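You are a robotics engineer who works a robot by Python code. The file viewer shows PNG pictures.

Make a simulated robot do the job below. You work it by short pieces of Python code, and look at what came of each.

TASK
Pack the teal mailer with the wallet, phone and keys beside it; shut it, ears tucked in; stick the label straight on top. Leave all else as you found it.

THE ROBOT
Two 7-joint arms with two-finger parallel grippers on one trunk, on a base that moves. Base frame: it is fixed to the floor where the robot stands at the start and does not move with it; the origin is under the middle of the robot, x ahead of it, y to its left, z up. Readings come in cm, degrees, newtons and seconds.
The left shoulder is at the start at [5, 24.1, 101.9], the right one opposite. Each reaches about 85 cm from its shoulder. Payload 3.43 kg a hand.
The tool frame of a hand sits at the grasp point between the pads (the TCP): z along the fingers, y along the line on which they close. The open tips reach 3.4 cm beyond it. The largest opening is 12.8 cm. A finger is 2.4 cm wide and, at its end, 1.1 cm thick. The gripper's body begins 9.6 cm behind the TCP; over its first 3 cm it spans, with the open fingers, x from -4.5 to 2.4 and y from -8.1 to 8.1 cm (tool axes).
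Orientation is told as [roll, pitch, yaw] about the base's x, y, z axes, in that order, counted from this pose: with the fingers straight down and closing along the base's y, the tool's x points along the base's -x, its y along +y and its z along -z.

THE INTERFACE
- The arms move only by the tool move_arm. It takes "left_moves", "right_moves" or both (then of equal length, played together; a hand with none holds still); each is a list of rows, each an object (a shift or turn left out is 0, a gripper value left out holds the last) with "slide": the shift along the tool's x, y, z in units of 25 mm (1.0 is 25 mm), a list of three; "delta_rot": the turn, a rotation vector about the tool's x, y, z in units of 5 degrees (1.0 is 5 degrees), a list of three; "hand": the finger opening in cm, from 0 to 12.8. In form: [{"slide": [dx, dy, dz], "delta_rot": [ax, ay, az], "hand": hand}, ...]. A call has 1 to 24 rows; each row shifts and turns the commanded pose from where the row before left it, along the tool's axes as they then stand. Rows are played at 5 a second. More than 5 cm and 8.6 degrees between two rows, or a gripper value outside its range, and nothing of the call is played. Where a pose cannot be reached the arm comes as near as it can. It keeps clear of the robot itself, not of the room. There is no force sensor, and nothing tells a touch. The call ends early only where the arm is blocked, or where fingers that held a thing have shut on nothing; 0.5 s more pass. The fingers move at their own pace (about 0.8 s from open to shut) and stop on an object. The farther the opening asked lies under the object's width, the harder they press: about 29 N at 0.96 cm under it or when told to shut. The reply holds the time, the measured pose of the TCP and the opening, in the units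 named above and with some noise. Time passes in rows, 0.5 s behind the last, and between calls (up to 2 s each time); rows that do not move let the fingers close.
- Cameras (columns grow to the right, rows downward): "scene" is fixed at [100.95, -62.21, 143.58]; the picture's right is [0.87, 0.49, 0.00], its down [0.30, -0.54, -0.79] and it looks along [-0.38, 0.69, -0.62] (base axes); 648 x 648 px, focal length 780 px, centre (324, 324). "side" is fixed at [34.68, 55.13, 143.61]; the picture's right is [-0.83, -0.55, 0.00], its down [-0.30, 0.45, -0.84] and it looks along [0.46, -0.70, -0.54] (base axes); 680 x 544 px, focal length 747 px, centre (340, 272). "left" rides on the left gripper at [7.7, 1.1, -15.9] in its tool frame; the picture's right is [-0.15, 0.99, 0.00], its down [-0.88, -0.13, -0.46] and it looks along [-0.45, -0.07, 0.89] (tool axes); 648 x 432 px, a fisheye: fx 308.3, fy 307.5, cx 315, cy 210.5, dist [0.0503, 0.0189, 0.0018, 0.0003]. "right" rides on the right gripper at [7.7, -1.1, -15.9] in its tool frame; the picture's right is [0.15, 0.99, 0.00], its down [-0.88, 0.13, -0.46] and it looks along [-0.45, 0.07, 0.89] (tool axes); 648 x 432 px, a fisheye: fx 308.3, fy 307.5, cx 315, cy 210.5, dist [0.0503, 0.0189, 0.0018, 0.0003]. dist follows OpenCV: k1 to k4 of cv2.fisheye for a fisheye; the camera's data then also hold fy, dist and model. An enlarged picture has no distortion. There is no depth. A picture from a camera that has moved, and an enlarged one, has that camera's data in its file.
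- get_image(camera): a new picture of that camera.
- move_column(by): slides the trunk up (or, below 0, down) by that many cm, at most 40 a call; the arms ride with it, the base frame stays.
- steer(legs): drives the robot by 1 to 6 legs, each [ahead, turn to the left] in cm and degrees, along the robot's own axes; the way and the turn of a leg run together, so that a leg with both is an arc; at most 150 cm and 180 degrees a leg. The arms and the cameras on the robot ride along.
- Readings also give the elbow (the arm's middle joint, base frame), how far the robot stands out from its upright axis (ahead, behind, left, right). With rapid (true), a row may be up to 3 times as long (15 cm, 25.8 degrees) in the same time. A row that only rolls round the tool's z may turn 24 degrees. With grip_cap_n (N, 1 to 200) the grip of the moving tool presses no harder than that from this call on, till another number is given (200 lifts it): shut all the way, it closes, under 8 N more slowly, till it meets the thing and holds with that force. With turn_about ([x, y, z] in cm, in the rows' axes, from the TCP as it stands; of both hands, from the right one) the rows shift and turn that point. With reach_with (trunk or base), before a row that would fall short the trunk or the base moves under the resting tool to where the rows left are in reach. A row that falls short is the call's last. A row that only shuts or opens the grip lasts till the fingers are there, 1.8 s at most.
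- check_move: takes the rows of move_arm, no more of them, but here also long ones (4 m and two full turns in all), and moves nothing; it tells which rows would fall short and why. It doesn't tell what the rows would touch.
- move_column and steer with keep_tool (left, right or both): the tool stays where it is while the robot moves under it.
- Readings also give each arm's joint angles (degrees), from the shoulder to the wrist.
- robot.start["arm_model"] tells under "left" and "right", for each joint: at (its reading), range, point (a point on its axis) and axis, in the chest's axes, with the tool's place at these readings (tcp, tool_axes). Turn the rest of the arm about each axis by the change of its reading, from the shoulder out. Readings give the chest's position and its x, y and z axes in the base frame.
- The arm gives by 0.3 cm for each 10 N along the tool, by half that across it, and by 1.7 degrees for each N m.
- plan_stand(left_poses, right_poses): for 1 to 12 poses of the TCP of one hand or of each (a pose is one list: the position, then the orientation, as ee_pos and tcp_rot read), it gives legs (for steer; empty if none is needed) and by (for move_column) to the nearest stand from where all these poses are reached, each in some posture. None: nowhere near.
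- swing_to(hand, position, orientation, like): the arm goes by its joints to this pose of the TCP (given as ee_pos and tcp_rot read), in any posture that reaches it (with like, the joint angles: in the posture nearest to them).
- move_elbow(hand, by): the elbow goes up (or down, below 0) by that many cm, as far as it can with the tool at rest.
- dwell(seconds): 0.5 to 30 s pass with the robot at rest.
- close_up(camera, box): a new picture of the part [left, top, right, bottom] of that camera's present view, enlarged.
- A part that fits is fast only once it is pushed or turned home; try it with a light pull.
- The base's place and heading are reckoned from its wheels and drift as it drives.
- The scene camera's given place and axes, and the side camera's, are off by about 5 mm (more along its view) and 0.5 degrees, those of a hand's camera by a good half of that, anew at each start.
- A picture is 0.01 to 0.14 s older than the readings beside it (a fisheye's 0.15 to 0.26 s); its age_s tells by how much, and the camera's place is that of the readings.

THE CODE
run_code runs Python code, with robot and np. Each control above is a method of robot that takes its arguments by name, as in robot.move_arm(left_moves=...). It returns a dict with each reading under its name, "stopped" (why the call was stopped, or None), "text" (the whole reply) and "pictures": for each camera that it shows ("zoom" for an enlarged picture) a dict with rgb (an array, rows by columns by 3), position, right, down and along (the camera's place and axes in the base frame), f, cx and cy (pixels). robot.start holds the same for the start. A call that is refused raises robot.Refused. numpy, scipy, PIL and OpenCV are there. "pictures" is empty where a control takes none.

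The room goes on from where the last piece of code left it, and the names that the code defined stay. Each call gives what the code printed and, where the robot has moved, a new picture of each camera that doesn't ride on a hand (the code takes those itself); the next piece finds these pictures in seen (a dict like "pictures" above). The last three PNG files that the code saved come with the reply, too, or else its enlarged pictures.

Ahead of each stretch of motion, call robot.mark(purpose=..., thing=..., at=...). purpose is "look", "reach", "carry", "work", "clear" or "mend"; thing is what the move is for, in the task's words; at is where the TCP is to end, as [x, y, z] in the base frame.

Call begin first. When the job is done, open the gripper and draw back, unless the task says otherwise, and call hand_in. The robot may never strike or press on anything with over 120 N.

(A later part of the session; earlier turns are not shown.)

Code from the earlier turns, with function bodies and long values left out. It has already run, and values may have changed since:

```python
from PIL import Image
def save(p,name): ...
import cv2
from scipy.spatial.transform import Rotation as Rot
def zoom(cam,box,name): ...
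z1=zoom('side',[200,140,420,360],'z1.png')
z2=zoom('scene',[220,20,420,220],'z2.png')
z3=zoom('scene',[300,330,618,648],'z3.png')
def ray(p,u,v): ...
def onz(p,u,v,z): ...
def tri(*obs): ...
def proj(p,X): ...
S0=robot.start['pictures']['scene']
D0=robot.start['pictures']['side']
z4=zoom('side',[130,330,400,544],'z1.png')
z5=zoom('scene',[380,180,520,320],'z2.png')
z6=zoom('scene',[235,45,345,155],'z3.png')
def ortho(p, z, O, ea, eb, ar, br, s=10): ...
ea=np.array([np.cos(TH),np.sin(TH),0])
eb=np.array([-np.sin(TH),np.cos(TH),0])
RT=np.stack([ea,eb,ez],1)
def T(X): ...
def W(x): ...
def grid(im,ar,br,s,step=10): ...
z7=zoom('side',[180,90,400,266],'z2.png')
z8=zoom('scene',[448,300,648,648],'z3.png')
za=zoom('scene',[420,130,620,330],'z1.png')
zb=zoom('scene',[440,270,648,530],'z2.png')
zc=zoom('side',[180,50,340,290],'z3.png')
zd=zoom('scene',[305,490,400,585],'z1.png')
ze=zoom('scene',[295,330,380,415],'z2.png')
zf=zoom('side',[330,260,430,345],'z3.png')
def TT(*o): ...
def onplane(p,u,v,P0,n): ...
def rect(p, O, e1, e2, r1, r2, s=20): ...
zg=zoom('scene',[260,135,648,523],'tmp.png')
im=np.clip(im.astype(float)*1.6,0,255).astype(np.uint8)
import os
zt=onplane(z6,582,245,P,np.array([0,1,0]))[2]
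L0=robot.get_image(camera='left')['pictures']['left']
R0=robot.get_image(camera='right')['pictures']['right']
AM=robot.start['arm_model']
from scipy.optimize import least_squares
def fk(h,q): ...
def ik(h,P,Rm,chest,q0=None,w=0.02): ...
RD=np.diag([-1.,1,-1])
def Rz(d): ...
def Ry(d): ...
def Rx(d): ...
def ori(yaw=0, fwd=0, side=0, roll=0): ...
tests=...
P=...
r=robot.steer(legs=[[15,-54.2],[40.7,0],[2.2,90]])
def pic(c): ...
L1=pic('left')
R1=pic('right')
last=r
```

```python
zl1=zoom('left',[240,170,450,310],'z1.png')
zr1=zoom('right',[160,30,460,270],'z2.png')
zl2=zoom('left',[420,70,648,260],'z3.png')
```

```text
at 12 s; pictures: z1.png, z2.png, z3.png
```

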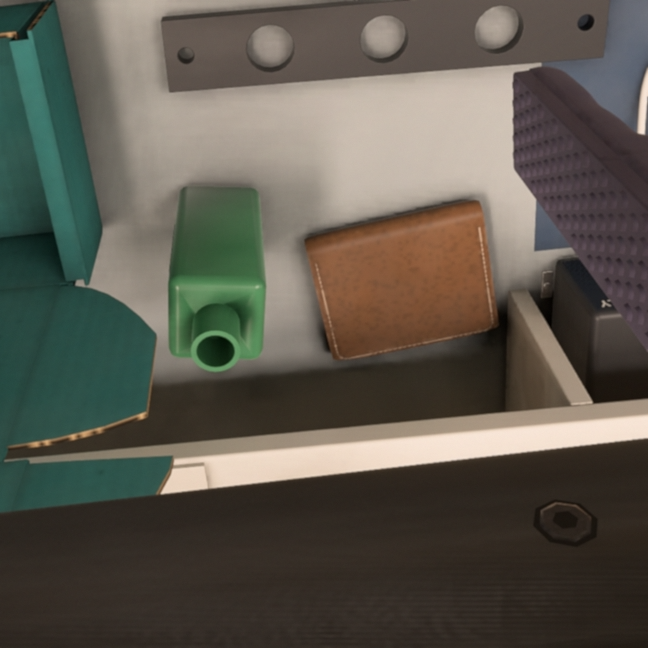

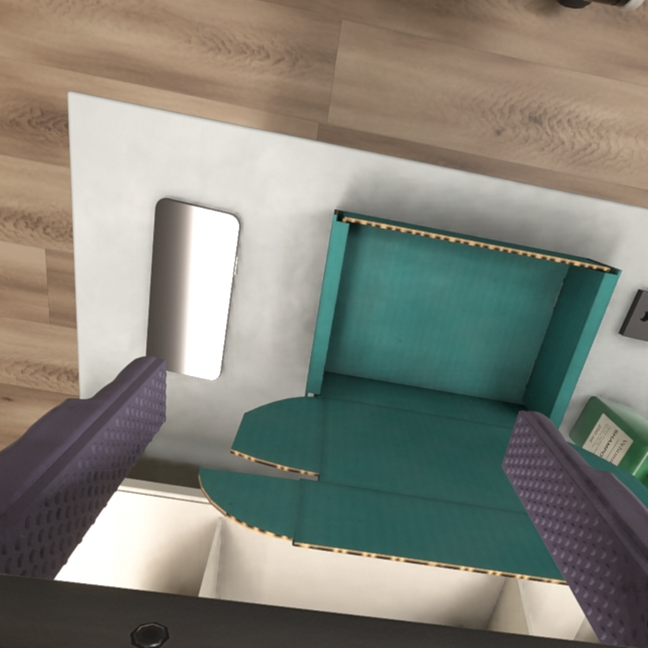

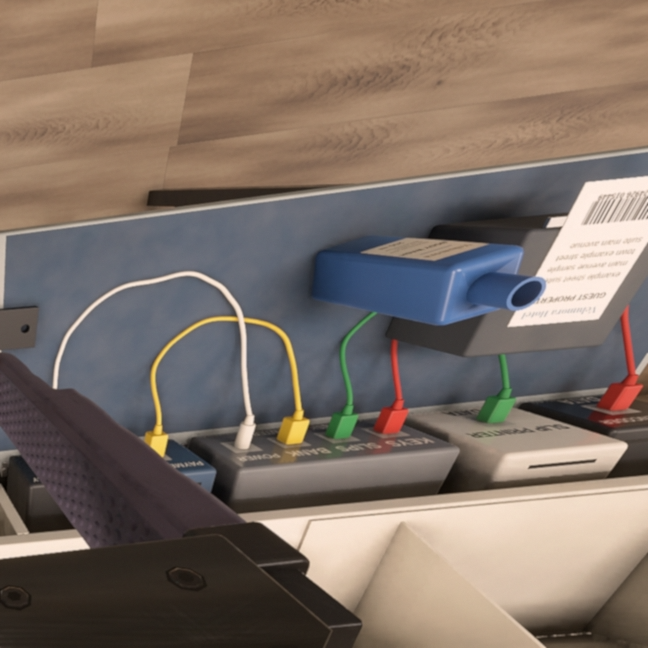

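```python
zs=zoom('side',[170,220,300,340],'z1.png')
ar=(40,90);br=(-100,-10)
im=np.vstack([grid(ortho(p,86,np.zeros(3),ea,eb,ar,br,10),ar,br,10) for p in (L1,R1)])
Image.fromarray(im).save('z2.png')
print('R box',[T(onz(zr1,u,v,93.15)) for u,v in [(335,210),(621,271),(305,396)]])
print('R table corner',T(onz(zr1,69,92,86)),T(onz(zr1,640,207,86)))
print('L holes',[T(onz(zl1,u,v,87.05)) for u,v in [(586,22),(498,28),(384,38),(270,47),(186,55)]], T([57.62,16.78,87]),T([67.44,2.23,87]))
print('L box',[T(onz(zl1,u,v,93.15)) for u,v in [(30,31),(84,282)]])
print('L wallet',[T(onz(zl1,u,v,87.5)) for u,v in [(304,240),(480,200),(498,327),(336,360)]])
print('L neck',T(onz(zl1,215,350,100.46)),'support',T(onz(zl1,511,295,86)),T(onz(zl1,528,293,86)))
```

```text
R box [array([ 51.87, -73.05,  93.15]), array([ 52.22, -50.5 ,  93.15]), array([ 66.67, -73.03,  93.15])]
R table corner [ 47.63 -94.94  86.  ] [ 47.47 -47.38  86.  ]
L holes [array([ 57.04, -21.24,  87.05]), array([ 56.82, -26.12,  87.05]), array([ 56.66, -32.49,  87.05]), array([ 56.43, -38.92,  87.05]), array([ 56.35, -43.71,  87.05])] [ 56.55 -20.1   87.  ] [ 56.   -37.64  87.  ]
L box [array([ 52.58, -50.7 ,  93.15]), array([ 66.98, -50.73,  93.15])]
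L wallet [array([ 68.74, -37.94,  87.5 ]), array([ 67.22, -27.07,  87.5 ]), array([ 76.65, -25.76,  87.5 ]), array([ 78.07, -36.49,  87.5 ])]
L neck [ 67.4  -43.23 100.46] support [ 75.24 -24.53  86.  ] [ 75.21 -23.41  86.  ]
at 12 s; pictures: z1.png, z2.png
```

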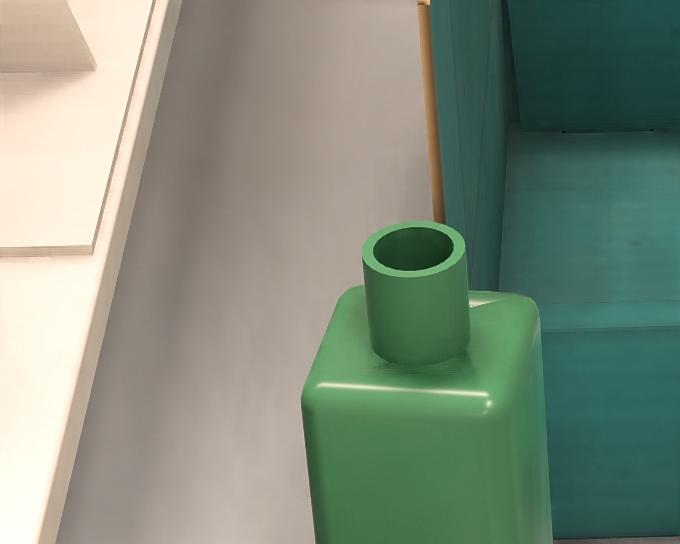

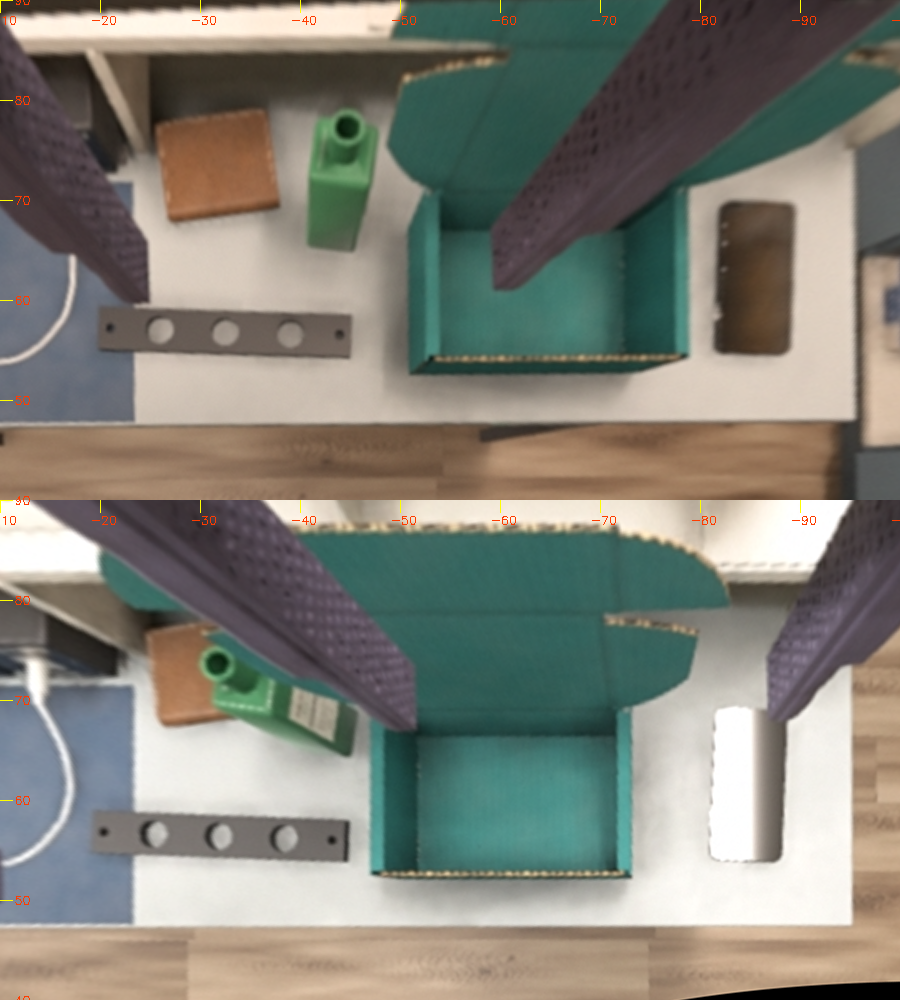

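```python
def crop(p,box,s,name,gain=1.0):
    im=p['rgb'][box[1]:box[3],box[0]:box[2]]
    im=cv2.resize(im,None,fx=s,fy=s,interpolation=cv2.INTER_CUBIC)
    Image.fromarray(np.clip(im*float(gain),0,255).astype(np.uint8)).save(name)
crop(L0,[480,0,648,140],5,'z1.png',1.4)
zr2=zoom('right',[400,150,560,290],'z2.png')
zl3=zoom('left',[40,140,200,320],'z3.png')
```

```text
at 12 s; pictures: z1.png, z2.png, z3.png
```

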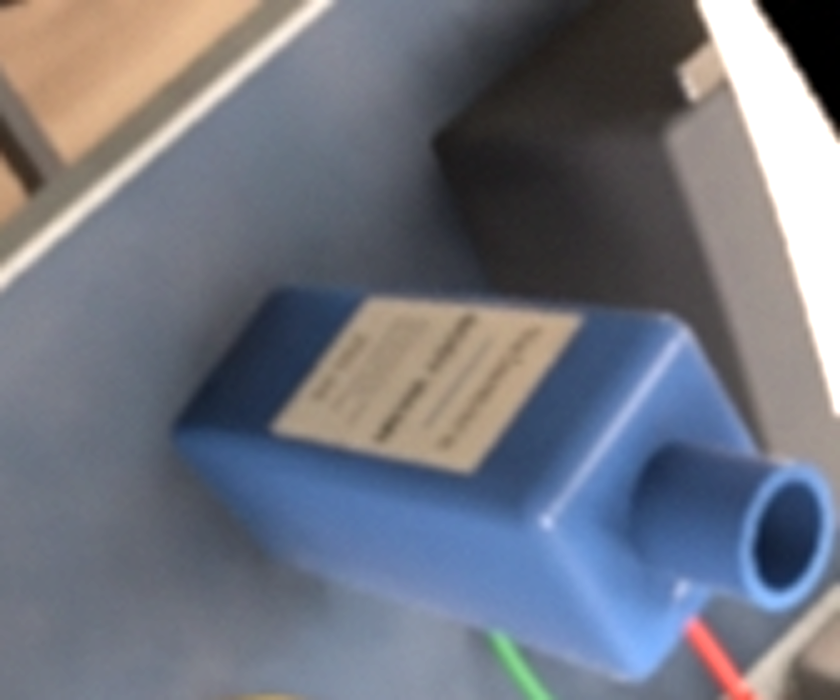

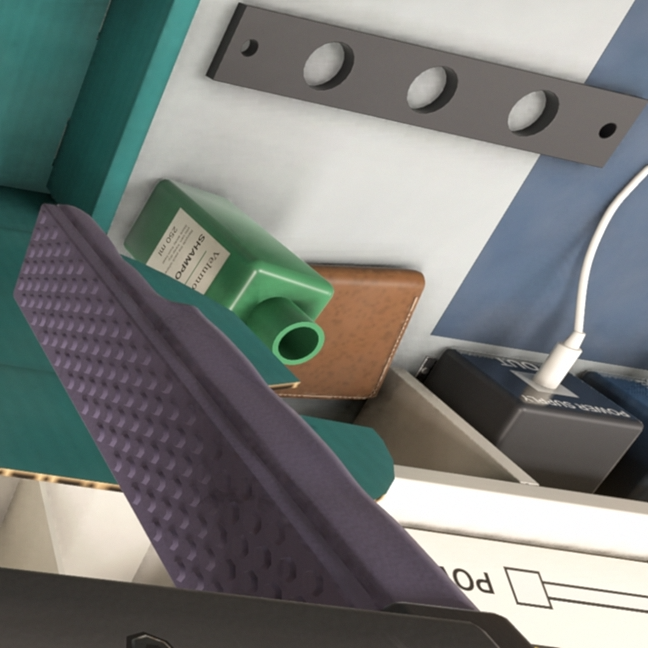

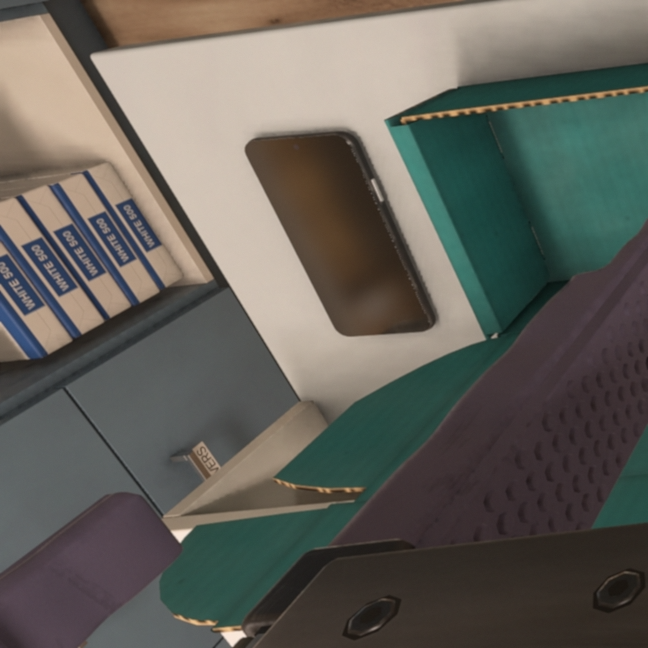

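```python
ca=zoom('side',[380,70,490,180],'z1.png')
cb=zoom('scene',[370,160,530,330],'z2.png')
cc=zoom('right',[290,65,470,200],'z3.png')
def pose(r,h):
    P=T(r[h+'_ee_pos']);Rm=RT.T@Rot.from_euler('xyz',r[h+'_tcp_rot'],degrees=True).as_matrix()@RD
    return P,Rm
rr=robot.get_image(camera='left');print(rr.keys());print(rr['text'])
for h,cs in [('left',[ca,zl1]),('right',[cb,zr1])]:
    P,Rm=pose(last,h);print(h,P)
    for c in cs:
        print([proj(c,W(P+Rm@np.array([x,y,3.4]))) for y in (-7.5,-6.4,6.4,7.5) for x in (-1.2,1.2)])
```

```text
dict_keys(['stopped', 'text', 'taken', 'pictures'])
taken
left [ 50.21 -40.49 120.46]
[array([155.7 , 160.77]), array([272.21, 157.89]), array([163.03, 179.92]), array([280.97, 176.97]), array([264.01, 443.37]), array([401.51, 439.35]), array([274.3, 470.2]), array([413.79, 466.06])]
[array([-61.06, 228.86]), array([-90.92, 138.08]), array([-17.5, 223.1]), array([-45.18, 131.7 ]), array([511.93, 153.13]), array([512.1 ,  53.94]), array([559.45, 146.85]), array([562.24,  46.94])]
right [ 57.06 -72.11 122.46]
[array([553.12, 623.12]), array([378.71, 640.05]), array([526.92, 573.37]), array([356.03, 589.63]), array([286.99, 117.72]), array([148.57, 128.5 ]), array([270.69,  86.77]), array([134.5 ,  97.21])]
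[array([131.79, 413.43]), array([130.78, 350.67]), array([161.73, 417.59]), array([162.37, 355.28]), array([495.35, 463.86]), array([513.51, 406.56]), array([522.81, 467.67]), array([542.34, 410.77])]
at 12 s; pictures: z1.png, z2.png, z3.png
```

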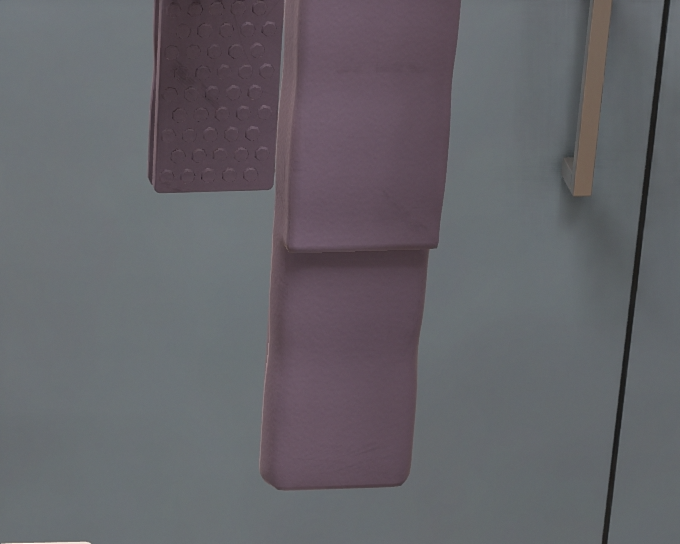

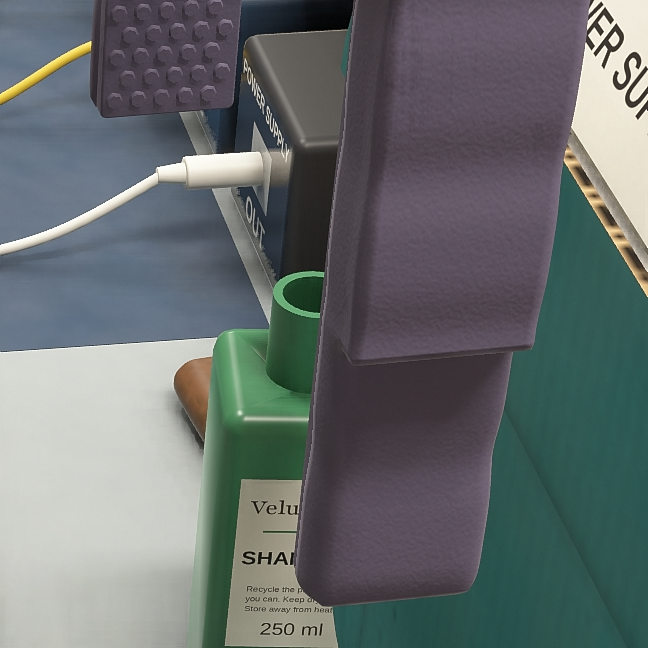

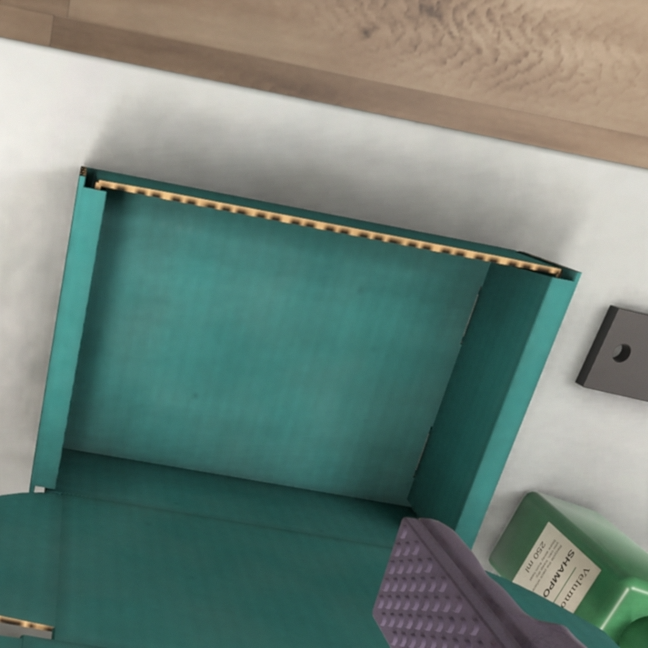

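```python
for p in (S0,z2,z3,z5,z6,z8,za,zb,zd,ze,zg,cb): p['cam']='scene'
for p in (D0,z1,z4,z7,zc,zf,zs,ca): p['cam']='side'
for p in (zl1,zl2,zl3): p['cam']='left'
for p in (zr1,zr2,cc): p['cam']='right'
def zoom(cam,box,name=None,gain=1.0):
    p=robot.close_up(camera=cam,box=[int(round(v)) for v in box])['pictures']['zoom'];p['cam']=cam
    if name: Image.fromarray(np.clip(p['rgb']*float(gain),0,255).astype(np.uint8)).save(name)
    return p
OBS={
'h1':[(z4,576,501),(zl1,586,22),(zr2,607,130),(S0,327,240.5)],
'h2':[(z4,573,398),(zl1,498,28),(zr2,533,111),(S0,330.5,260)],
'h3':[(z4,569,276),(zl1,384,38),(zr2,432,89)],
'h4':[(z4,566,170),(zl1,270,47),(zr2,328,66),(z8,75,38)],
'h5':[(z4,563,99),(zl1,186,55),(zr2,250,47),(cc,621,353)],
'FL':[(ze,163,123),(zf,359,195),(cc,581,272),(zl1,30,31)],
'FR':[(zd,295,266),(z7,583,347),(cc,80,176),(zl3,385,120)],
'BR':[(zb,341,599),(cc,30,486),(zl3,487,338)],
'BL':[(zl1,86,282),(zb,163,164)],
'fR':[(za,497,541),(zc,340,20),(zr1,294,544)],
'fL':[(za,197,58),(zc,318,161)],
'wL':[(za,117,265),(zc,325,388),(zl1,149,414),(zr2,298,385)],
'wR':[(zb,461,445),(zr1,231,452),(zl3,274,481)],
'tc':[(z7,634,277),(zr1,69,92),(zl3,90,53)],
'neck':[(zs,414,248),(zl1,215,350),(zr2,299,342)],
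'mat':[(zl1,535,251),(zr2,431,333),(z4,173,489)]}
PL,RL=pose(last,'left');PR,RR=pose(last,'right')
KN=[(ca,213.5,191.5,PL+RL@[0,-6.4,3.4]),(cb,168,113,PR+RR@[0,6.4,3.4]),(zl1,513.5,120,PL+RL@[0,6.4,3.4]),
(zr1,165.5,391,PR+RR@[0,-6.4,3.4]),(zr2,27,248.5,PR+RR@[0,6.4,3.4]),(L1,224.5,200,PL+RL@[0,-6.4,3.4])]
CAMS=['scene','side','left','right']
CAL=np.zeros(27)
def cal(p,x=None):
    x=CAL if x is None else x
    i=CAMS.index(p['cam']);c=x[6*i:6*i+6]
    M=np.stack([p['right'],p['down'],p['along']],1);o=np.array(p['position'],float)
    if i<2:
        Rg=Rz(x[26]);M=Rg@Rot.from_rotvec(np.radians(c[3:])).as_matrix()@M
        c0=W([8,-55,0]);o=Rg@(o+c[:3]-c0)+c0+W([x[24],x[25],0])
    else:
        Rt=RT@p['Rt'];M=Rot.from_rotvec(Rt@np.radians(c[3:])).as_matrix()@M;o=o+Rt@c[:3]
    q=dict(p);q.update(position=o,right=M[:,0],down=M[:,1],along=M[:,2]);return q
for p in (L1,zl1,zl2,zl3): p['Rt']=RL
for p in (R1,zr1,zr2,cc): p['Rt']=RR
def BA():
    global CAL
    names=list(OBS);X0=np.array([tri(*[(cal(p),u,v) for p,u,v in OBS[n]])[0] for n in names])
    sig=np.r_[[.5]*3,[.5]*3,[.5]*3,[.5]*3,[.25]*3,[.3]*3,[.25]*3,[.3]*3,2,2,1.5]
    def f(x):
        c=x[:27];X=x[27:].reshape(-1,3);res=[c/sig];cache={}
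        def C(p):
            if id(p) not in cache: cache[id(p)]=cal(p,c)
            return cache[id(p)]
        for n,P in zip(names,X):
            for p,u,v in OBS[n]:
                q=C(p);res.append((proj(q,P)-[u,v])/q['f']*np.linalg.norm(P-q['position'])/0.08)
        for p,u,v,P in KN:
            q=C(p);P=W(P);res.append((proj(q,P)-[u,v])/q['f']*np.linalg.norm(P-q['position'])/0.08)
        return np.concatenate(res)
    s=least_squares(f,np.r_[CAL,X0.ravel()],loss='soft_l1',f_scale=2);CAL=s.x[:27]
    print('rms',np.sqrt(np.mean(s.fun[27:]**2)),'max',abs(s.fun[27:]).max());print(CAL[:24].reshape(4,6),CAL[24:])
    return {n:T(P) for n,P in zip(names,s.x[27:].reshape(-1,3))}
PT=BA()
for n in PT: print(n,PT[n])
def Z(p,u,v,z): return T(onz(cal(p),u,v,z))
def TR(*o):
    X,e=tri(*[(cal(p),u,v) for p,u,v in o]);return T(X),e
print('stitch ends',TR((z4,262,370),(zl1,480,226)),TR((z4,248,188),(zl1,316,263)))
print('wallet',[Z(zl1,u,v,87.2) for u,v in [(303,240),(480,199),(499,327),(335,361)]])
print('green',[Z(zl1,u,v,86) for u,v in [(181,187),(259,188)]],[Z(zl1,u,v,97.3) for u,v in [(169,280),(266,280),(263,357),(170,357)]])
print('support',Z(zl1,511,295,86),Z(zr2,391,367,86),'shelf',TR((zl1,580,404),(zr2,530,486)))
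print('phone',[Z(zr1,u,v,86.7) for u,v in [(156,195),(242,212),(221,382),(147,369)]],[Z(zl3,u,v,86.7) for u,v in [(241,138),(355,131),(440,330),(337,338)]])
```

```text
rms 0.5270801987505758 max 2.806875400664662
[[ 0.32 -0.09  1.06 -0.46  0.05 -0.29]
 [-0.25  0.01  0.18  0.28  0.06 -0.13]
 [ 0.24  0.12  0.3  -0.03  0.15  0.23]
 [ 0.11 -0.14  0.03 -0.05 -0.07 -0.05]] [ 0.1  -1.65  0.22]
h1 [ 56.67 -21.25  86.95]
h2 [ 56.46 -26.06  86.91]
h3 [ 56.27 -32.44  86.91]
h4 [ 56.07 -38.85  86.87]
h5 [ 55.9  -43.62  86.91]
FL [ 52.08 -50.51  93.  ]
FR [ 52.17 -73.16  92.89]
BR [ 66.67 -73.07  92.83]
BL [ 66.42 -50.53  93.01]
fR [ 66.65 -72.69 114.29]
fL [ 66.52 -51.04 114.42]
wL [ 66.57 -46.09 105.2 ]
wR [ 66.71 -77.49 105.15]
tc [ 47.56 -95.14  85.68]
neck [ 66.86 -43.18 100.4 ]
mat [ 71.52 -23.18  85.92]
stitch ends (array([ 68.4 , -27.18,  87.72]), [0.02, 0.02]) (array([ 69.8 , -37.34,  87.73]), [0.03, 0.03])
wallet [array([ 68.33, -37.99,  87.2 ]), array([ 66.8 , -27.06,  87.2 ]), array([ 76.28, -25.73,  87.2 ]), array([ 77.71, -36.58,  87.2 ])]
green [array([ 64.37, -45.16,  86.  ]), array([ 65.01, -40.37,  86.  ])] [array([ 64.45, -45.26,  97.3 ]), array([ 65.03, -40.39,  97.3 ]), array([ 69.71, -41.01,  97.3 ]), array([ 69.12, -45.91,  97.3 ])]
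support [ 74.67 -24.65  86.  ] [ 74.36 -24.56  86.  ] shelf (array([ 74.38, -24.36,  97.99]), [0.09, 0.09])
phone [array([ 53.7 , -87.92,  86.7 ]), array([ 53.73, -80.76,  86.7 ]), array([ 69.11, -81.26,  86.7 ]), array([ 69.05, -88.33,  86.7 ])] [array([ 53.64, -87.65,  86.7 ]), array([ 54.06, -80.16,  86.7 ]), array([ 69.09, -80.91,  86.7 ]), array([ 68.86, -88.64,  86.7 ])]
at 12 s; pictures: none, as the robot has not moved
```

```python
def intool(p,u,v,P,Rm,axis,val):
    o,d=ray(cal(p),u,v);o=Rm.T@(T(o)-P);d=Rm.T@T(d);return o+d*(val-o[axis])/d[axis]
for u,v in [(41,205),(70,205),(88,214),(115,250),(160,303),(190,306),(235,345),(272,388),(370,470),(420,560),(475,608)]:
    print(intool(zr2,u,v,PR,RR,0,1.15))
print('rail',[intool(R1,u,v,PR,RR,0,2.4) for u,v in [(112,259),(520,304),(550,347),(75,310)]])
CMD={h:list(pose(last,h))+[12.8] for h in ('left','right')}
def rv(Ra,Rb): return np.degrees(Rot.from_matrix(Ra.T@Rb).as_rotvec())
def seg(A,B,n,ease=False):
    out=[];w=np.radians(rv(A[1],B[1]))
    for i in range(1,n+1):
        s=i/n
        if ease: s=0.5*s+0.5*(3*s*s-2*s**3)
        out.append([np.array(A[0],float)*(1-s)+np.array(B[0],float)*s,A[1]@Rot.from_rotvec(w*s).as_matrix(),B[2]])
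    return out
def path(h,*wps,smooth=1,start=None):
    # wps: (P,R or None,grip or None,rows)
    A=start or CMD[h];A0=A;out=[]
    for P,Rm,g,n in wps:
        B=[A[0] if P is None else np.array(P,float),A[1] if Rm is None else Rm,A[2] if g is None else g]
        out+=seg(A,B,n);A=B
    for k in range(smooth):
        full=[A0]+out;new=[]
        for i in range(1,len(full)-1):
            w=(rv(full[i][1],full[i-1][1])+rv(full[i][1],full[i+1][1]))/4
            new.append([(full[i-1][0]+2*full[i][0]+full[i+1][0])/4,full[i][1]@Rot.from_rotvec(np.radians(w)).as_matrix(),full[i][2]])
        out=new+[out[-1]]
    return out
def torows(h,pl):
    A=CMD[h];rows=[]
    for B in pl:
        row={'slide':[float(v) for v in A[1].T@(B[0]-A[0])/2.5],'delta_rot':[float(v) for v in rv(A[1],B[1])/5]}
        if B[2]!=A[2]: row['hand']=float(B[2])
        rows.append(row);A=B
    return rows
def status():
    for h in ('left','right'):
        P,Rm=pose(last,h);print(h,'at',P,'err',P-CMD[h][0],'rot err',CMD[h][1]@rv(CMD[h][1],Rm),'w',last[h+'_gripper_width'],'q',np.round(last[h+'_joint angles']),'elbow',np.round(T(last[h+'_elbow'])))
    print('t',last['t'],'chest',T(last['chest position']))
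def pad(left,right):
    d={h:list(p) for h,p in (('left',left),('right',right)) if p};n=max(map(len,d.values()))
    for h in d: d[h]+=[d[h][-1]]*(n-len(d[h]))
    return d,n
def check(left=None,right=None):
    d,n=pad(left,right);k=int(np.ceil(n/23));idx=sorted(set(list(range(k-1,n,k))+[n-1]))
    for h in d:
        rw=torows(h,d[h]);print(h,n,'rows; max step',round(max(np.linalg.norm(x['slide']) for x in rw)*2.5,2),round(max(np.linalg.norm(x['delta_rot']) for x in rw)*5,2))
    print(robot.check_move(**{h+'_moves':torows(h,[d[h][i] for i in idx]) for h in d})['text'])
def go(left=None,right=None,quiet=False,**kw):
    global last
    d,n=pad(left,right)
    for h in d:
        for x in torows(h,d[h]):
            assert np.linalg.norm(x['slide'])*2.5<=5 and np.linalg.norm(x['delta_rot'])*5<=8.6,('step too long',h,x)
    k=int(np.ceil(n/24));m=int(np.ceil(n/k))
    for i in range(0,n,m):
        last=robot.move_arm(**{h+'_moves':torows(h,d[h][i:i+m]) for h in d},**kw)
        for h in d: CMD[h]=list(d[h][i:i+m][-1])
        if last['stopped']:
            print('STOPPED',last['stopped']);print(last['text']);status()
            for h in d: CMD[h][:2]=pose(last,h)
            raise RuntimeError('stopped')
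    if not quiet: status()
def mark(purpose,thing,P): robot.mark(purpose=purpose,thing=thing,at=[round(float(v),1) for v in W(P)])
_zoom=zoom
def zoom(cam,box,name=None,gain=1.0):
    p=_zoom(cam,box,name,gain)
    if cam in CMD: p['Rt']=pose(last,cam)[1]
    return p
def pic(c,name=None,gain=1.0):
    p=robot.get_image(camera=c)['pictures'][c];p['cam']=c
    if c in CMD: p['Rt']=pose(last,c)[1]
    if name: Image.fromarray(np.clip(p['rgb']*float(gain),0,255).astype(np.uint8)).save(name)
    return p
def zat(cam,X,half,name=None,gain=1.0):
    # enlarged picture around table point X, half-size in cm
    p=cal(pic(cam));u,v=proj(p,W(X));s=half/np.linalg.norm(W(X)-p['position'])*p['f'];H,Wd=p['rgb'].shape[:2]
    return zoom(cam,[max(0,u-s),max(0,v-s),min(Wd,u+s),min(H,v+s)],name,gain)
def tcp(tip,Rm,off=(0,0,3.4)): return np.array(tip,float)-Rm@np.array(off,float)
```

```text
[1.15 6.5  3.37]
[1.15 7.27 3.65]
[1.15 7.54 3.22]
[1.15 7.44 1.28]
[ 1.15  7.43 -1.01]
[ 1.15  8.02 -0.96]
[ 1.15  8.21 -2.3 ]
[ 1.15  8.15 -3.63]
[ 1.15  8.52 -5.6 ]
[ 1.15  7.99 -7.41]
[ 1.15  8.14 -8.14]
rail [array([ 2.4 , -6.15, -9.79]), array([ 2.4 ,  6.12, -9.72]), array([  2.4 ,   6.15, -11.53]), array([  2.4 ,  -6.01, -11.8 ])]
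at 12 s; pictures: none, as the robot has not moved
```

```python
Rw=ori(-2,18,-1);tipW=np.array([71.5,-31.65,86.45]);Pw=tcp(tipW,Rw)
Rp=ori(-1.7,4);tipP=np.array([61.2,-84.5,86.0]);Pp=tcp(tipP,Rp)
l=path('left',(Pw-15*Rw[:,2]+[-1,0.3,0],Rw,None,12),(Pw-5*Rw[:,2]+[0,0.2,0],Rw,None,7),smooth=2)
r_=path('right',(Pp-16*Rp[:,2]+[-1,0,0],Rp,9.5,11),(Pp-4*Rp[:,2],Rp,None,8),smooth=2)
check(l,r_)
mark('reach','wallet and phone',Pw)
go(l,r_)
L2=pic('left','z1.png');R2=pic('right','z2.png')
s2=zoom('side',[130,230,380,500],'z3.png')
```

```text
left 19 rows; max step 2.01 1.54
right 19 rows; max step 1.92 0.43
every row is in reach
left at [ 68.99 -31.21  94.47] err [0.08 0.   0.03] rot err [-0.19  0.01  0.04] w 12.82 q [ 92.  39. -96.  82.  81. -70.  41.] elbow [ 38. -13. 120.]
right at [ 60.56 -84.37  93.42] err [-0.12  0.12  0.04] rot err [ 0.   0.1 -0.1] w 9.51 q [  99.   53. -106.   93.   92.  -78.   44.] elbow [  36. -103.  122.]
t 15.7 chest [  8.77 -55.77 118.84]
at 16 s; pictures: scene, side, z1.png, z2.png, z3.png
```

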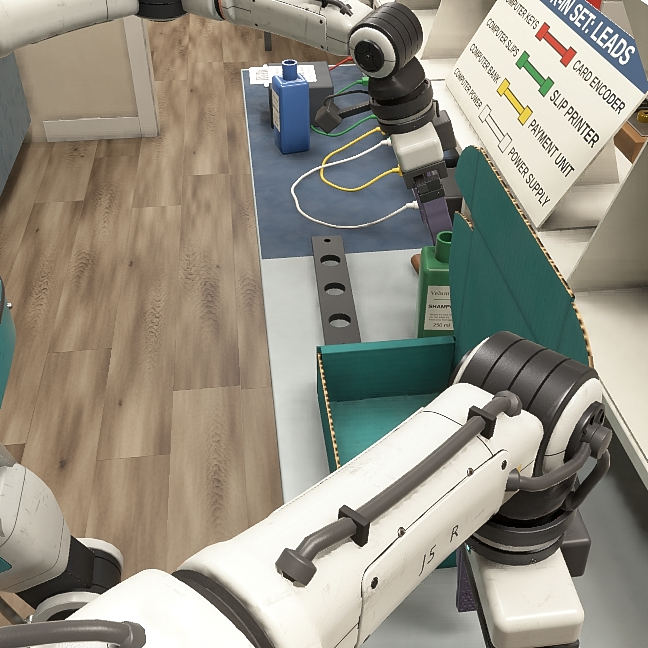

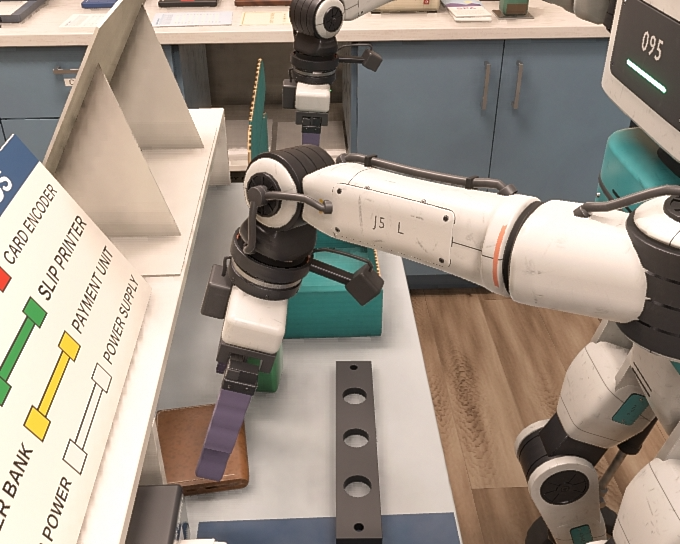

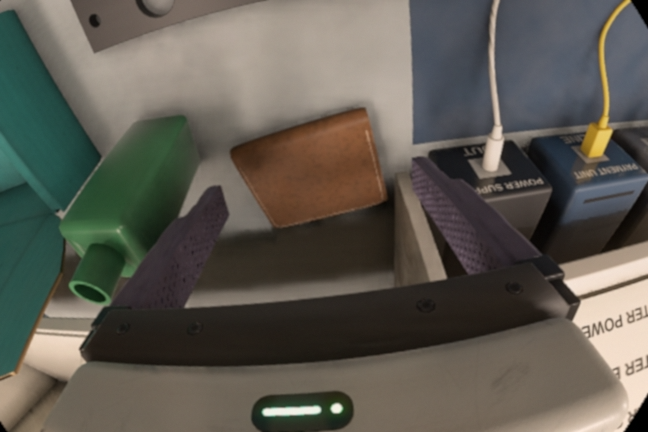

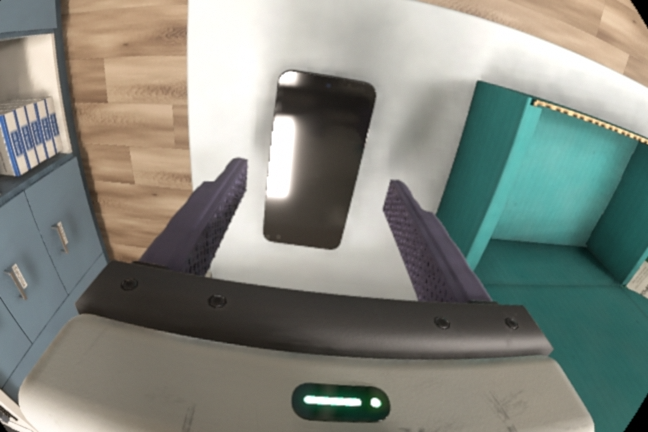

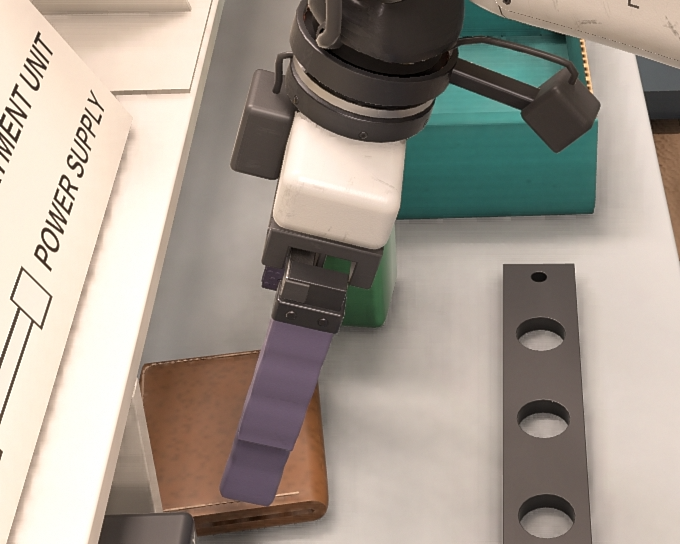

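```python
l2a=zoom('left',[200,70,440,260],'z1.png',1.3);r2a=zoom('right',[215,50,425,270],'z2.png');l2b=zoom('left',[30,100,250,330],'z3.png',1.4)
print('wallet',[Z(L2,u,v,87.2) for u,v in [(229,150),(366,106),(389,202),(275,229)]])
print('phone',[Z(R2,u,v,86.55) for u,v in [(278,67),(378,83),(339,251),(262,240)]])
```

```text
wallet [array([ 68.29, -37.61,  87.2 ]), array([ 66.73, -26.98,  87.2 ]), array([ 76.45, -25.62,  87.2 ]), array([ 77.78, -36.55,  87.2 ])]
phone [array([ 53.76, -87.94,  86.55]), array([ 54.  , -80.86,  86.55]), array([ 69.04, -81.36,  86.55]), array([ 68.66, -88.44,  86.55])]
at 16 s; pictures: z1.png, z2.png, z3.png
```

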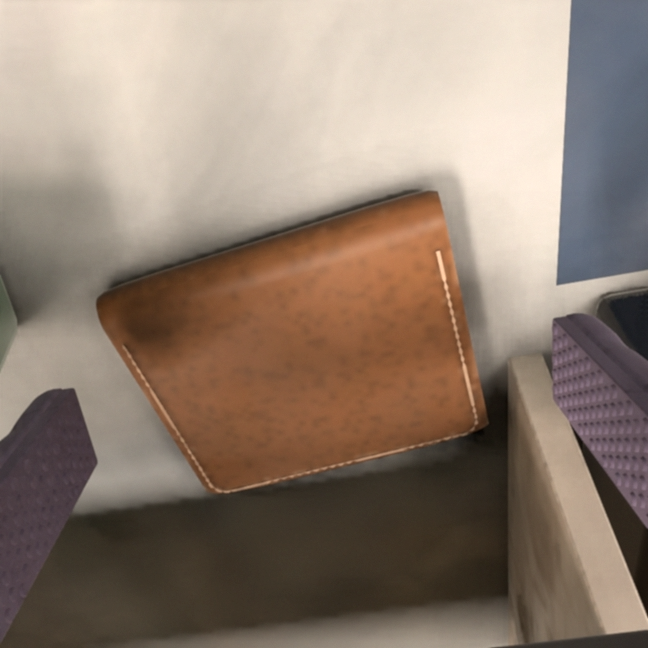

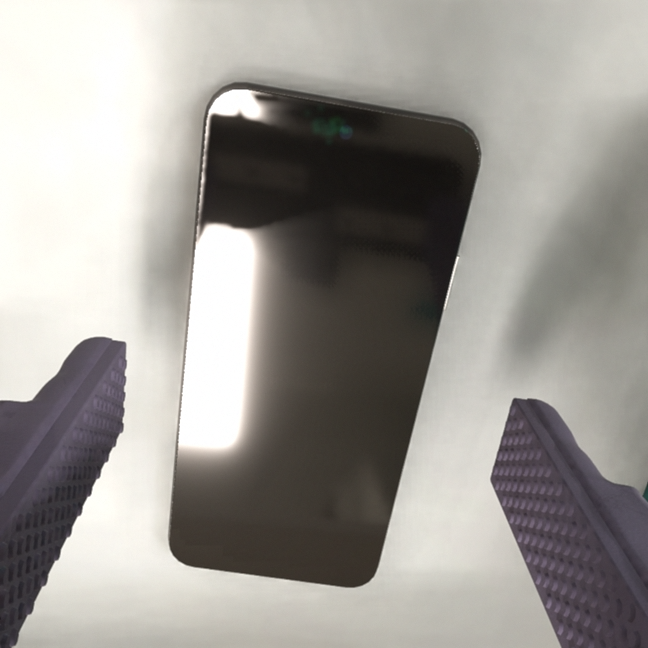

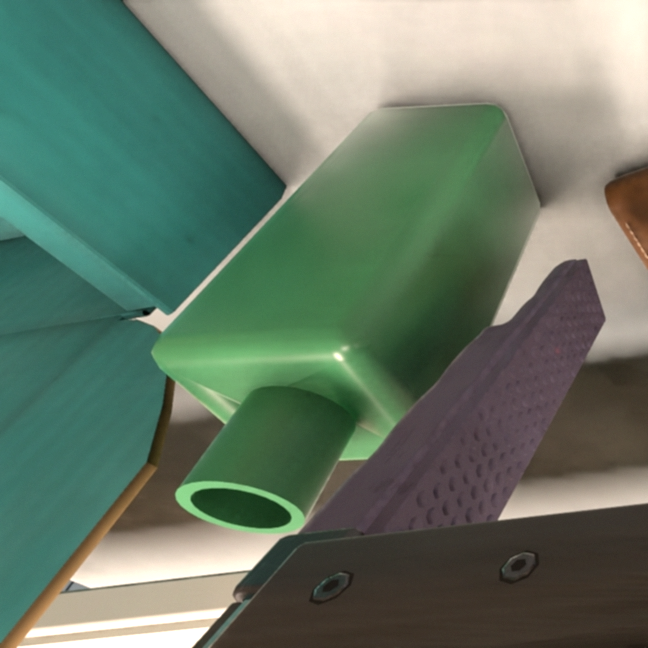

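```python
OBS['mat'].append((l2a,557,284));OBS['neck'].append((l2b,241,507));OBS['wL'].append((l2b,152,463));OBS['BL'].append((l2b,166,315))
OBS['sup']=[(l2a,511,358),(zl1,511,295),(zr2,391,367)]
OBS['st1']=[(l2a,438,251),(z4,262,370),(zl1,480,226)];OBS['st2']=[(l2a,124,346),(z4,248,188),(zl1,316,263)]
OBS['h5'].append((L2,95,21));OBS['FR'].append((R2,526,100.5))
OBS['FRb']=[(R2,478.5,80),(zd,291,603),(cc,83,167)]
KN+=[(l2a,554.5,360,pose(last,'left')[0]+pose(last,'left')[1]@[0,6.4,3.4]),(l2a,86,426,pose(last,'left')[0]+pose(last,'left')[1]@[0,-6.4,3.4]),(r2a,502,440,pose(last,'right')[0]+pose(last,'right')[1]@[0,4.75,3.4])]
PT=BA();print({n:PT[n] for n in ['FL','FR','BL','BR','FRb','mat','sup','tc','st1']})
tipP=np.array([61.3,-84.6,86.02]);Pp=tcp(tipP,Rp)
l=path('left',(Pw,Rw,None,5),(None,None,0,4),smooth=1)
r_=path('right',(Pp,Rp,None,5),(None,None,0,4),smooth=1)
mark('reach','wallet and phone',Pw)
go(l,r_)
L3=pic('left','z1.png');R3=pic('right','z2.png');s3=zoom('side',[130,280,380,520],'z3.png')
```

```text
rms 7.0560947769667495 max 73.63126695070777
[[ 0.57 -0.4   1.33 -0.81  0.01 -0.37]
 [-0.49  0.34  0.07  0.09 -0.09 -0.13]
 [ 0.28  0.08  0.11 -0.02  0.17  0.16]
 [ 0.26 -0.19 -0.03  0.17 -0.32 -0.05]] [ 0.24 -1.19  0.19]
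{'FL': array([ 52.15, -50.61,  92.76]), 'FR': array([ 52.26, -73.38,  92.8 ]), 'BL': array([ 66.7 , -50.64,  92.79]), 'BR': array([ 66.78, -73.29,  92.76]), 'FRb': array([ 52.25, -73.23,  85.92]), 'mat': array([ 71.79, -23.02,  85.49]), 'sup': array([ 74.59, -24.57,  85.77]), 'tc': array([ 47.61, -95.45,  85.65]), 'st1': array([ 68.65, -27.08,  87.3 ])}
left at [ 70.51 -31.61  89.74] err [ 0.06 -0.05  0.06] rot err [-0.28  0.11  0.11] w 10.47 q [ 87.  36. -98.  76.  80. -65.  39.] elbow [ 39. -14. 117.]
right at [ 61.03 -84.54  89.49] err [-0.04  0.05  0.08] rot err [0.01 0.2  0.2 ] w 7.24 q [  94.   51. -107.   91.   90.  -74.   43.] elbow [  36. -102.  120.]
t 18.1 chest [  8.73 -55.76 118.91]
at 18 s; pictures: scene, side, z1.png, z2.png, z3.png
```

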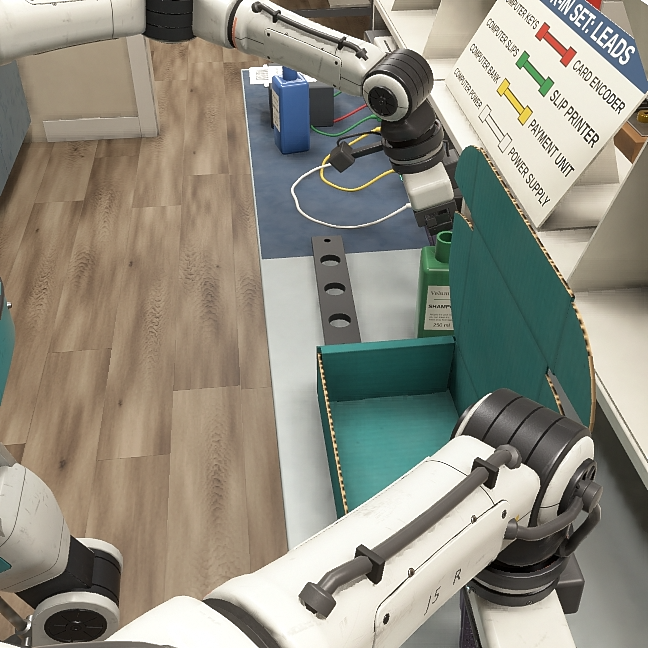

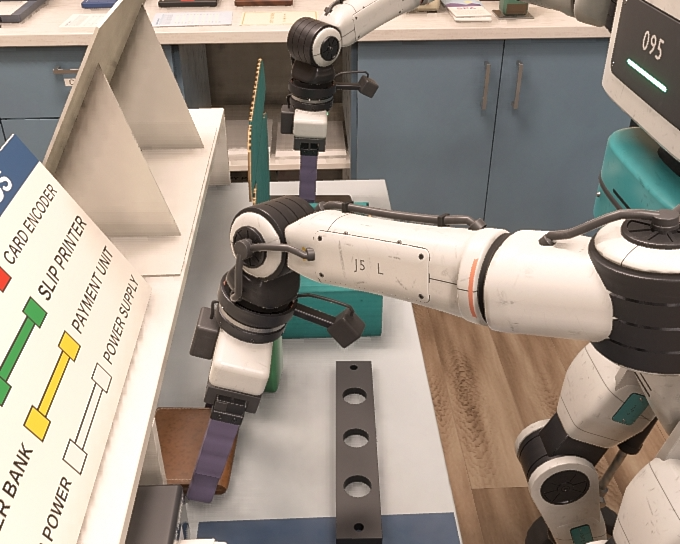

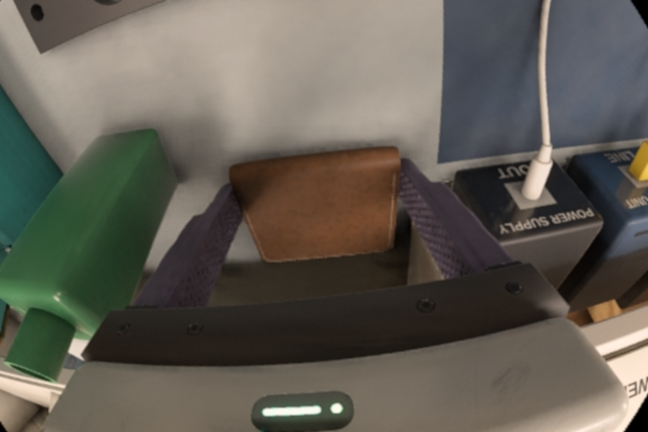

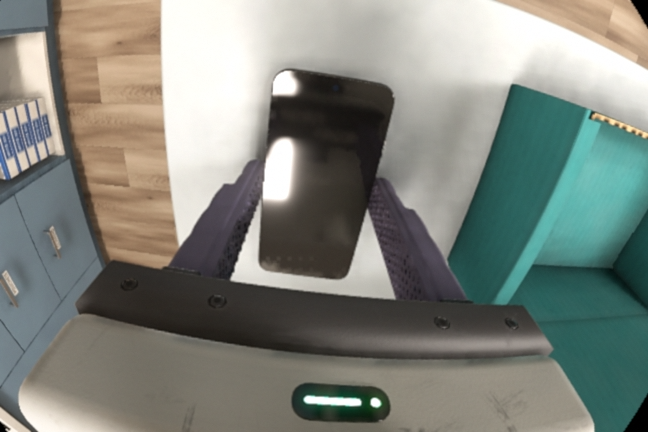

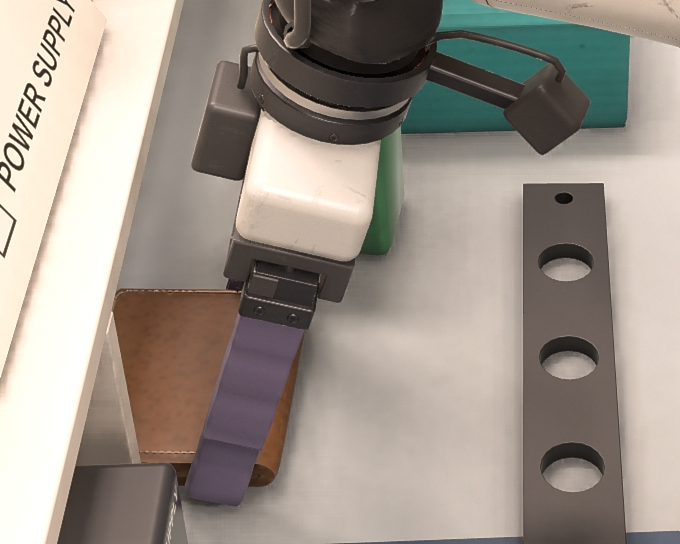

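```python
def resid(th=0.2):
    for n in OBS:
        for i,(p,u,v) in enumerate(OBS[n]):
            q=cal(p);P=W(PT[n]);e=(proj(q,P)-[u,v]);c=np.linalg.norm(e)/q['f']*np.linalg.norm(P-q['position'])
            if c>th: print(n,i,p['cam'],(u,v),e,round(c,2))
    for i,(p,u,v,P) in enumerate(KN):
        q=cal(p);P=W(P);e=(proj(q,P)-[u,v]);c=np.linalg.norm(e)/q['f']*np.linalg.norm(P-q['position'])
        if c>th: print('KN',i,p['cam'],(u,v),e,round(c,2))
resid()
print({k:v for k,v in l2a.items() if k!='rgb'});print({k:v for k,v in L2.items() if k!='rgb'})
print('wallet',[Z(L3,u,v,87.2) for u,v in [(229,166),(400,148),(393,252),(264,263)]])
```

```text
BR 1 right (30, 486) [0.69 4.24] 0.22
wL 0 scene (117, 265) [10.66 26.04] 0.91
wL 1 side (325, 388) [-21.79  61.3 ] 3.07
wL 2 left (149, 414) [ 45.16 -17.11] 2.31
wL 4 left (152, 463) [ -5.29 188.6 ] 5.89
sup 1 left (511, 295) [-0.51 -3.36] 0.24
KN 1 scene (168, 113) [-10.25  -7.73] 0.23
KN 5 left (224.5, 200) [ 3.22 -1.34] 0.25
KN 6 left (554.5, 360) [-10.85   1.3 ] 0.31
{'position': array([ 63.37,   9.41, 107.28]), 'right': array([-0.43,  0.9 ,  0.03]), 'down': array([0.65, 0.29, 0.71]), 'along': array([ 0.63,  0.32, -0.71]), 'f': 748.4, 'cx': 309.1, 'cy': 451.1, 'age_s': 0.203, 'cam': 'left', 'Rt': array([[-0.95,  0.04,  0.31],
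       [ 0.03,  1.  , -0.03],
       [-0.31, -0.02, -0.95]])}
{'position': array([ 63.37,   9.41, 107.28]), 'right': array([-0.43,  0.9 ,  0.03]), 'down': array([0.65, 0.29, 0.71]), 'along': array([ 0.63,  0.32, -0.71]), 'f': 308.3, 'cx': 315.0, 'cy': 210.5, 'fy': 307.5, 'dist': array([0.05, 0.02, 0.  , 0.  ]), 'model': 'fisheye', 'age_s': 0.203, 'cam': 'left', 'Rt': array([[-0.95,  0.04,  0.31],
       [ 0.03,  1.  , -0.03],
       [-0.31, -0.02, -0.95]])}
wallet [array([ 68.15, -36.47,  87.2 ]), array([ 68.86, -26.07,  87.2 ]), array([ 79.14, -26.51,  87.2 ]), array([ 78.33, -37.32,  87.2 ])]
at 18 s; pictures: none, as the robot has not moved
```

```python
OBS['wL'].pop();PT=BA();resid(0.15);print({n:PT[n] for n in ['FL','FR','BL','BR','FRb','mat','sup','tc','st1']})
B0=-61.85
Rw2=Rz(3)@Rw
Pput=tcp([57.6,B0,86.45+0.35],Rw2)
l=path('left',(tcp([70.3,-31.5,89],Rw),Rw,None,3),(tcp([58,-31.5,96.5],Rw),Rw,None,7),(tcp([55.3,-39,97.5],Rw2),Rw2,None,3),(tcp([57.3,B0+1,97],Rw2),Rw2,None,8),(Pput+[0,0,6.5],Rw2,None,3),smooth=2)
check(l)
mark('carry','wallet',Pput)
go(l)
L4=pic('left','z1.png')
```

```text
rms 0.7477485230587627 max 3.2604405348430885
[[ 0.5  -0.37  1.29 -0.57 -0.2  -0.32]
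 [-0.44  0.3   0.19  0.28 -0.16 -0.11]
 [ 0.27  0.05  0.22 -0.04  0.1   0.17]
 [ 0.23 -0.19  0.02  0.11 -0.32 -0.05]] [ 0.04 -1.38  0.21]
FR 4 right (526, 100.5) [ 1.51 -1.93] 0.16
BR 1 right (30, 486) [0.76 4.5 ] 0.23
BL 1 scene (163, 164) [ 3.78 -0.36] 0.16
sup 0 left (511, 358) [1.33 3.89] 0.15
sup 1 left (511, 295) [-0.44 -3.47] 0.24
KN 5 left (224.5, 200) [ 2.98 -1.22] 0.23
KN 6 left (554.5, 360) [-9.14  1.09] 0.26
{'FL': array([ 52.17, -50.59,  92.8 ]), 'FR': array([ 52.29, -73.35,  92.76]), 'BL': array([ 66.73, -50.56,  92.8 ]), 'BR': array([ 66.81, -73.24,  92.76]), 'FRb': array([ 52.3 , -73.19,  85.83]), 'mat': array([ 71.77, -23.09,  85.6 ]), 'sup': array([ 74.56, -24.63,  85.87]), 'tc': array([ 47.66, -95.41,  85.56]), 'st1': array([ 68.63, -27.13,  87.4 ])}
left 24 rows; max step 2.74 0.88
every row is in reach
left at [ 56.59 -61.82  96.43] err [ 0.04 -0.01 -0.1 ] rot err [-0.29  0.09  0.11] w 10.47 q [ 96.   1. -96.  87.  78. -81.  87.] elbow [ 44. -32. 122.]
right at [ 61.02 -84.55  89.49] err [-0.04  0.04  0.08] rot err [0.01 0.2  0.2 ] w 7.24 q [  94.   51. -107.   91.   90.  -74.   43.] elbow [  36. -102.  120.]
t 23.4 chest [  8.74 -55.76 118.84]
at 23 s; pictures: scene, side, z1.png
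```

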